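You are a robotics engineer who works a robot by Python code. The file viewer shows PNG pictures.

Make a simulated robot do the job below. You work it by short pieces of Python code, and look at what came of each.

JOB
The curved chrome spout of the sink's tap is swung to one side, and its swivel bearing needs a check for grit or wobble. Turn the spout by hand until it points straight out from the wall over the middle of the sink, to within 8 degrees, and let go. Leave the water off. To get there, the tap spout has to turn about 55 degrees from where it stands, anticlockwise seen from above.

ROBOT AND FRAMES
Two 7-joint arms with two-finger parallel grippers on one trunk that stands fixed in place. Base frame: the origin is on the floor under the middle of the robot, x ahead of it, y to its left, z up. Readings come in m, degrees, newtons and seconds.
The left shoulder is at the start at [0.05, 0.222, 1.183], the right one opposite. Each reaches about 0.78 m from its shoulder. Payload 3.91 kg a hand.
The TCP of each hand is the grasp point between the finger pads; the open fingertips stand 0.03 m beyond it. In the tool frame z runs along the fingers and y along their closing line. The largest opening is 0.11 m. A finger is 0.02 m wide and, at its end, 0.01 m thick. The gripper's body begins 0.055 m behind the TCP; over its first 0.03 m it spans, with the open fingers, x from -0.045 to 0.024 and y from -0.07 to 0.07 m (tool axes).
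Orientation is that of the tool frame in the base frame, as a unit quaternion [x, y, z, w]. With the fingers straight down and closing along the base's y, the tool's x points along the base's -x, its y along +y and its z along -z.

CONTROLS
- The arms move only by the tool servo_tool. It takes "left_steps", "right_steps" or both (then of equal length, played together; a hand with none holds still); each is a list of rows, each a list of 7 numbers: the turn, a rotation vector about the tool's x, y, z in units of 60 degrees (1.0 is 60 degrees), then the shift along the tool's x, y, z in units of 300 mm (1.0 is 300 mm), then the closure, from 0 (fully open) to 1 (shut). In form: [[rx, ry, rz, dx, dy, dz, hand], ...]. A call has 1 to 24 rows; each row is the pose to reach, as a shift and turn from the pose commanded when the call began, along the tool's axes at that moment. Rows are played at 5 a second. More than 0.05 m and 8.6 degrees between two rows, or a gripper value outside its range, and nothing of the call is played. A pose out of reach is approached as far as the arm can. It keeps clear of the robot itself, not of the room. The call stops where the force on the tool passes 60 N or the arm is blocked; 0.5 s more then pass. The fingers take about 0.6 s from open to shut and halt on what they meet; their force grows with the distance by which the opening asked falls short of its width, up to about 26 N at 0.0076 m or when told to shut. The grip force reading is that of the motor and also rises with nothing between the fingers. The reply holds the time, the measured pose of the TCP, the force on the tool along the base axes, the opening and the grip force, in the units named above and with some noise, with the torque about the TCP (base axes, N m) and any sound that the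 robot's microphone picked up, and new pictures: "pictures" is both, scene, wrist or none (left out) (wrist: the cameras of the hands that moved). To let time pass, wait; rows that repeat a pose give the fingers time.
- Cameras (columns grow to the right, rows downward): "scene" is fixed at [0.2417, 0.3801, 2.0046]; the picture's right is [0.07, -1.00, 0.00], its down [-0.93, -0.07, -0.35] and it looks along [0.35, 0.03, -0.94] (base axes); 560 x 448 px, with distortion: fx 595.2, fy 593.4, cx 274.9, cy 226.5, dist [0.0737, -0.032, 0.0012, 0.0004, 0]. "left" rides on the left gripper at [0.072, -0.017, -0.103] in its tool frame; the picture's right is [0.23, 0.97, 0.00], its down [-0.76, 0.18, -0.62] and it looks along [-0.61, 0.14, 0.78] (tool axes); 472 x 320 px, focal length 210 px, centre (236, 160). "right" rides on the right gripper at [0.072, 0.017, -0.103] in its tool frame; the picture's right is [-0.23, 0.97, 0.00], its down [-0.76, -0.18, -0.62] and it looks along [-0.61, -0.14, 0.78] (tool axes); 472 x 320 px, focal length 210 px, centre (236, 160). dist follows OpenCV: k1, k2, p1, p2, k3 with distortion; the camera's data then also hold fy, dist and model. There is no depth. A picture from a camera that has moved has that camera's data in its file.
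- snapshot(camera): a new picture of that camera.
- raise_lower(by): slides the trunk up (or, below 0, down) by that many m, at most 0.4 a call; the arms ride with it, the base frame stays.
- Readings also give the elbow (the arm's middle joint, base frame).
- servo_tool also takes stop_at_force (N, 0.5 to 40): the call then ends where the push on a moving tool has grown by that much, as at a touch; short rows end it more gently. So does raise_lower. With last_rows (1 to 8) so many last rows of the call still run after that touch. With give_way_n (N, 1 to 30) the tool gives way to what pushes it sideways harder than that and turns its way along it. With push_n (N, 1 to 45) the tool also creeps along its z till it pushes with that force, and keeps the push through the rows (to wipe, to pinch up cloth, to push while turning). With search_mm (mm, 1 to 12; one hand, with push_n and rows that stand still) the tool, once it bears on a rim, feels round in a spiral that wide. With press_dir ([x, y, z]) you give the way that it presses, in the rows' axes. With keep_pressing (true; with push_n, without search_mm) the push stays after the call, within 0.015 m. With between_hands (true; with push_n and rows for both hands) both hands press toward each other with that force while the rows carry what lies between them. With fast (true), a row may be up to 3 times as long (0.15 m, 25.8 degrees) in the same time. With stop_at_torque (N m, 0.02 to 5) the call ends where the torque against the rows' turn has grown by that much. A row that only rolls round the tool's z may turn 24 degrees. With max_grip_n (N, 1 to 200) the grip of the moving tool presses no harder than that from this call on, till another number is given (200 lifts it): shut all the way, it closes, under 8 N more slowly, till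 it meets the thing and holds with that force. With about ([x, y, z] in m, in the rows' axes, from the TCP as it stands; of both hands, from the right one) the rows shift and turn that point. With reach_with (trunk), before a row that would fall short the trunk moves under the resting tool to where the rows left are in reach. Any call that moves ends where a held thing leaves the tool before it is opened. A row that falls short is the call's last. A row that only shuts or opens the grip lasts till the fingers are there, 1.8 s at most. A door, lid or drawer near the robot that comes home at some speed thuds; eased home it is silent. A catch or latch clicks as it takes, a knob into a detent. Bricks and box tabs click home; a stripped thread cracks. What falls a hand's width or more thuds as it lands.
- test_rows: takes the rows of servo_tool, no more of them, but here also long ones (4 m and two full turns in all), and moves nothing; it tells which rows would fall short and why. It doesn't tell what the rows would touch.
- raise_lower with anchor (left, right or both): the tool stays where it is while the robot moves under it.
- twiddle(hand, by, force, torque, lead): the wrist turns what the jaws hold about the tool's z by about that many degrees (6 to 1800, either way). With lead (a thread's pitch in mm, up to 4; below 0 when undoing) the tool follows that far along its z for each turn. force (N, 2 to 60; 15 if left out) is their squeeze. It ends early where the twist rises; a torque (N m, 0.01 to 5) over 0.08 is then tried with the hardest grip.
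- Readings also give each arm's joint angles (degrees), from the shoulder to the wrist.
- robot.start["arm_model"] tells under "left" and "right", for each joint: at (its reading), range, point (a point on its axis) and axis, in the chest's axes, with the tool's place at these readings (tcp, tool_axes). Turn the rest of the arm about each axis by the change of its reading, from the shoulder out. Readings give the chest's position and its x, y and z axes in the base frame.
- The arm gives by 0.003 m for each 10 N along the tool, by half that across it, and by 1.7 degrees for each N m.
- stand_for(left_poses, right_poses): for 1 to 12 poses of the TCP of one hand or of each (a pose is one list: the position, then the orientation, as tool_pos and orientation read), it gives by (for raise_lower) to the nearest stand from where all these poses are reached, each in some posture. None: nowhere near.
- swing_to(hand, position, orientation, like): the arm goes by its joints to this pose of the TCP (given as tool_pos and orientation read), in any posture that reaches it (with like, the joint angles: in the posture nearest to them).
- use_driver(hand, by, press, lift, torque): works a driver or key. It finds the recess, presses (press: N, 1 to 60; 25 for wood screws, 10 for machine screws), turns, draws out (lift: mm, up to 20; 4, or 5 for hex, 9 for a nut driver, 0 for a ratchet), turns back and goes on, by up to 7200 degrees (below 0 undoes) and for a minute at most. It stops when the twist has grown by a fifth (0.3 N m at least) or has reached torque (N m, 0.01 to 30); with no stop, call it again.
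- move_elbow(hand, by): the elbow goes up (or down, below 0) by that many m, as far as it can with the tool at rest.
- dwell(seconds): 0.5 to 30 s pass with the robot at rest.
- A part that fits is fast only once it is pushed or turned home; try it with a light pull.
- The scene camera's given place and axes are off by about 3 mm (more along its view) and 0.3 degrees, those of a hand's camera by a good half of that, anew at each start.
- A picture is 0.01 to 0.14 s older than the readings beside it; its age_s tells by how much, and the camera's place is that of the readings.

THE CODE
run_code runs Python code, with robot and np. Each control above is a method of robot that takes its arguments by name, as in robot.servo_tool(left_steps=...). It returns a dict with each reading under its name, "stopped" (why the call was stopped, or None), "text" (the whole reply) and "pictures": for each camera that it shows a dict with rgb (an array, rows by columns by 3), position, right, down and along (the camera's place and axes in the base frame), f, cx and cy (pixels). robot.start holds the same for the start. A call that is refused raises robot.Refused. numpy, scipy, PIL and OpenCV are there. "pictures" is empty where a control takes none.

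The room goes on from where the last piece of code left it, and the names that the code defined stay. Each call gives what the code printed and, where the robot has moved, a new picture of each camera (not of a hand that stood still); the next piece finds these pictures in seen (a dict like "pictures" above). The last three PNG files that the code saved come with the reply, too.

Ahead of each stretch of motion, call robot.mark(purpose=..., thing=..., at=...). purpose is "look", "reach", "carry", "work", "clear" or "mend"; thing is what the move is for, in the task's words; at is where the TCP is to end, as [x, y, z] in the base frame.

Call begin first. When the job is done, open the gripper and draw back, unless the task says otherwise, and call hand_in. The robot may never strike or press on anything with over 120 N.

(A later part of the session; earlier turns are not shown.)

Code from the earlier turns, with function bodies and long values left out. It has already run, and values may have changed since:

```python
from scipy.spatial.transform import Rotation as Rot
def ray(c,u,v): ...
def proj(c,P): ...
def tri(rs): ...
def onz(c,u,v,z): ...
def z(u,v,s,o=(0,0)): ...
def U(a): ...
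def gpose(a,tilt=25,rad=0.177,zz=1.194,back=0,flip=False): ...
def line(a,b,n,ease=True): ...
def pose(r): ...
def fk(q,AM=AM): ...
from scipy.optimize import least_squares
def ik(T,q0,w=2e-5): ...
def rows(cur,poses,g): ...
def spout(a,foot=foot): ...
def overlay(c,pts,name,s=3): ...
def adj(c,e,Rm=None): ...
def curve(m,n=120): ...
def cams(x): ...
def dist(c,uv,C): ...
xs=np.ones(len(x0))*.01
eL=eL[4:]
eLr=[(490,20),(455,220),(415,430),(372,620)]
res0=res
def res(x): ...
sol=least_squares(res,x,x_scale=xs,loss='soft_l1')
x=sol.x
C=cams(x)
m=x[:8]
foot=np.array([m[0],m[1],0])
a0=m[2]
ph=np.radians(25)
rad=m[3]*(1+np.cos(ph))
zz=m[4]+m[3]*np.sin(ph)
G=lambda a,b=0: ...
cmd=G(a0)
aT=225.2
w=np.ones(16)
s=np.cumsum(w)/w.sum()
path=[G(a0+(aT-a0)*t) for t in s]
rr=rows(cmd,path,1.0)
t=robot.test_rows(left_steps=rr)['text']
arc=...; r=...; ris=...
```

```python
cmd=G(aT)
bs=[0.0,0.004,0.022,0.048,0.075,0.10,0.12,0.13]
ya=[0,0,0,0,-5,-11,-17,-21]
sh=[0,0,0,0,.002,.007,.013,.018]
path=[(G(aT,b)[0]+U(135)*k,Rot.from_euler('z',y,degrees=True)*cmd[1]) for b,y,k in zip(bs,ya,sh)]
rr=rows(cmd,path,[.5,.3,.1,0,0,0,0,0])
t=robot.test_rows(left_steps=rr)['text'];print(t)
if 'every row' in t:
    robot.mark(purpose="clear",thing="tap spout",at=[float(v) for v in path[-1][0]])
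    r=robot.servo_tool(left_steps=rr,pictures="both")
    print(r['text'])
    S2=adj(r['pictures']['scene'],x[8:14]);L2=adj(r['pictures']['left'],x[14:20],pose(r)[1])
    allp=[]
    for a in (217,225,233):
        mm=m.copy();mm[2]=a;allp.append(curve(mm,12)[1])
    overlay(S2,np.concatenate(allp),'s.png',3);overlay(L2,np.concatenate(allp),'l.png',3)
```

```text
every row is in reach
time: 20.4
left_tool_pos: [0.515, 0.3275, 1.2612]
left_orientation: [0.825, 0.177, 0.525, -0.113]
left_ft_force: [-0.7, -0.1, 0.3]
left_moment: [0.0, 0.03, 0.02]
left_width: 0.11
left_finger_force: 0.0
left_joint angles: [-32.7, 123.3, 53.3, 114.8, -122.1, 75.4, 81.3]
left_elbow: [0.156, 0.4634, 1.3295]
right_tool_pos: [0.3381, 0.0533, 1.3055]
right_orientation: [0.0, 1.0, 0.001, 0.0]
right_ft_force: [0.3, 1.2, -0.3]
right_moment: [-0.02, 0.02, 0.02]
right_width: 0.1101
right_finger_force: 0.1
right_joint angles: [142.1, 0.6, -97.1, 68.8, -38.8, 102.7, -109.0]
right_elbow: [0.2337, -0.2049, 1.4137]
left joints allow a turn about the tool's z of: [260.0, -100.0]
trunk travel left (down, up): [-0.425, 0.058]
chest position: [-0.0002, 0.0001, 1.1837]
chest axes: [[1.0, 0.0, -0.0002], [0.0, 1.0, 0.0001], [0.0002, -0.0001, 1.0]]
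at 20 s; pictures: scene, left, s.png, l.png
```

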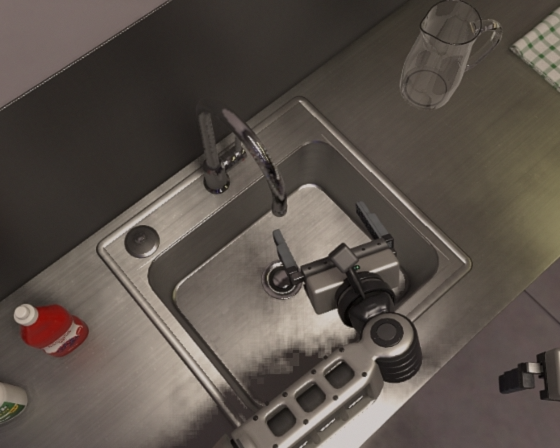

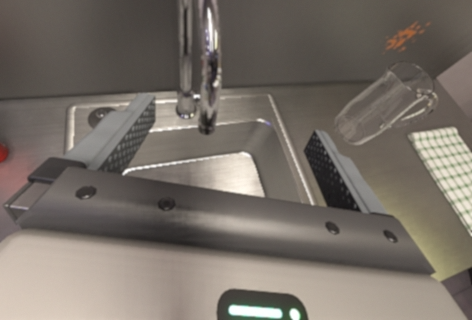

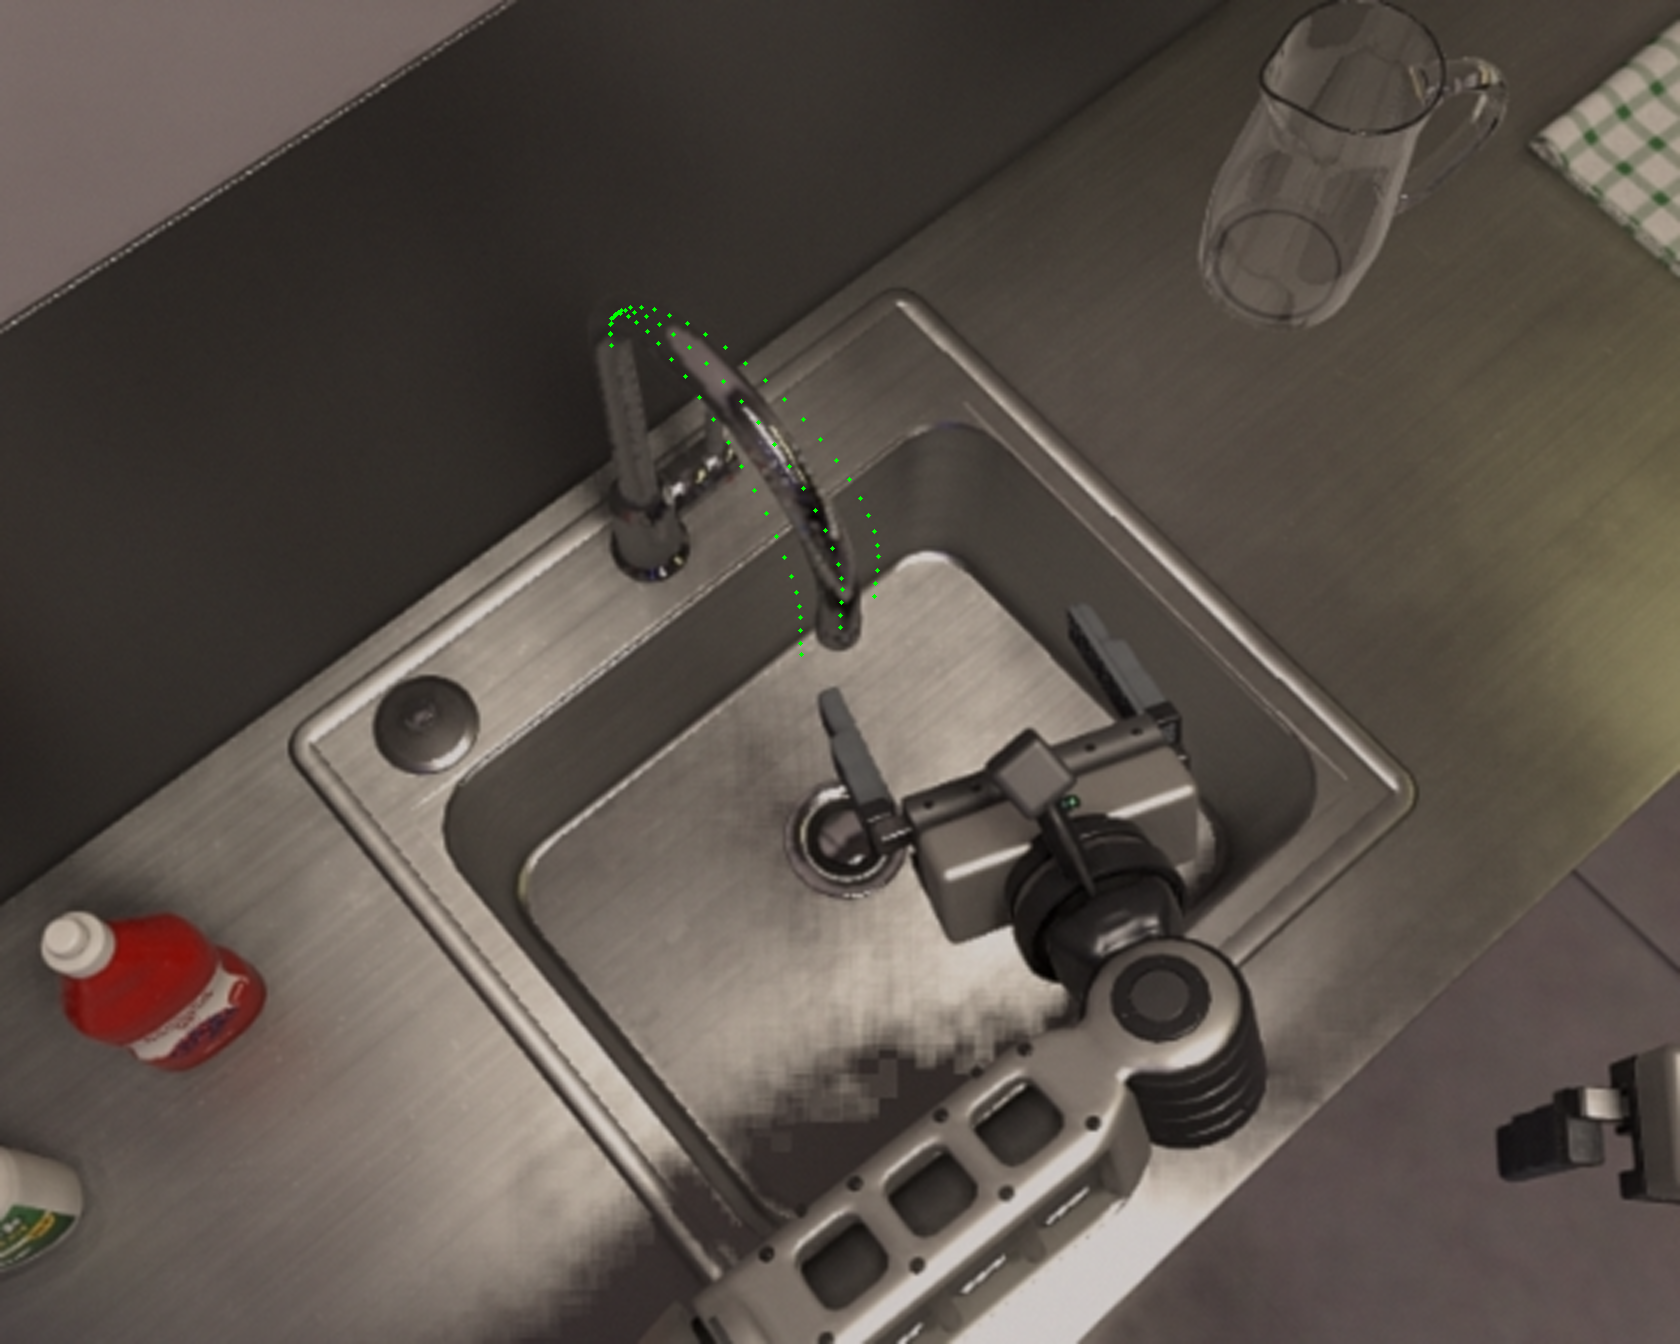

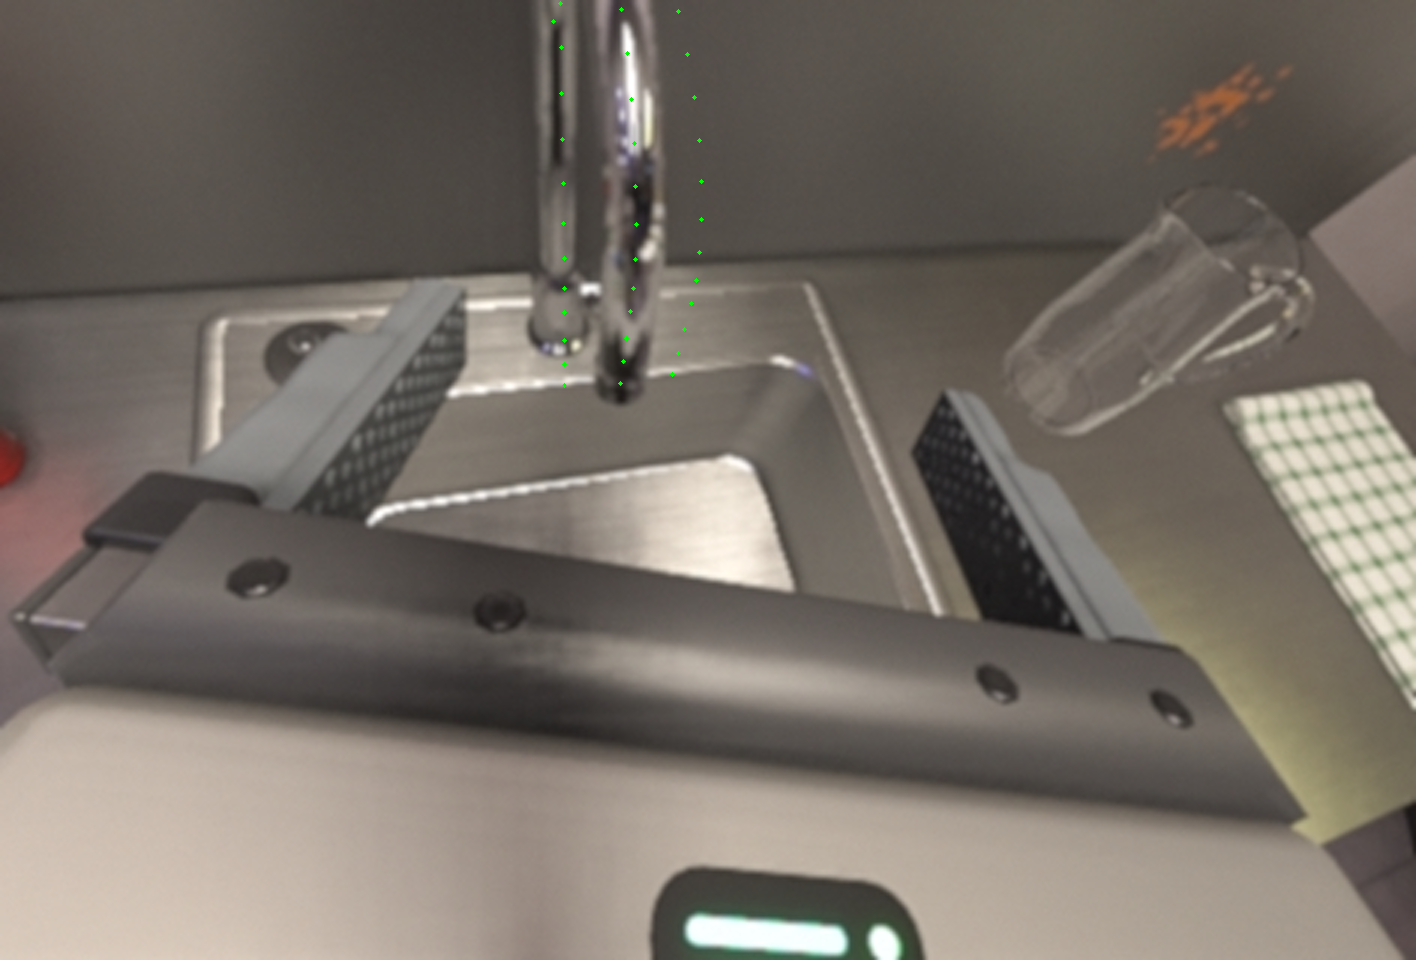

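Request:
hand_in()

```text
Handed in.
```

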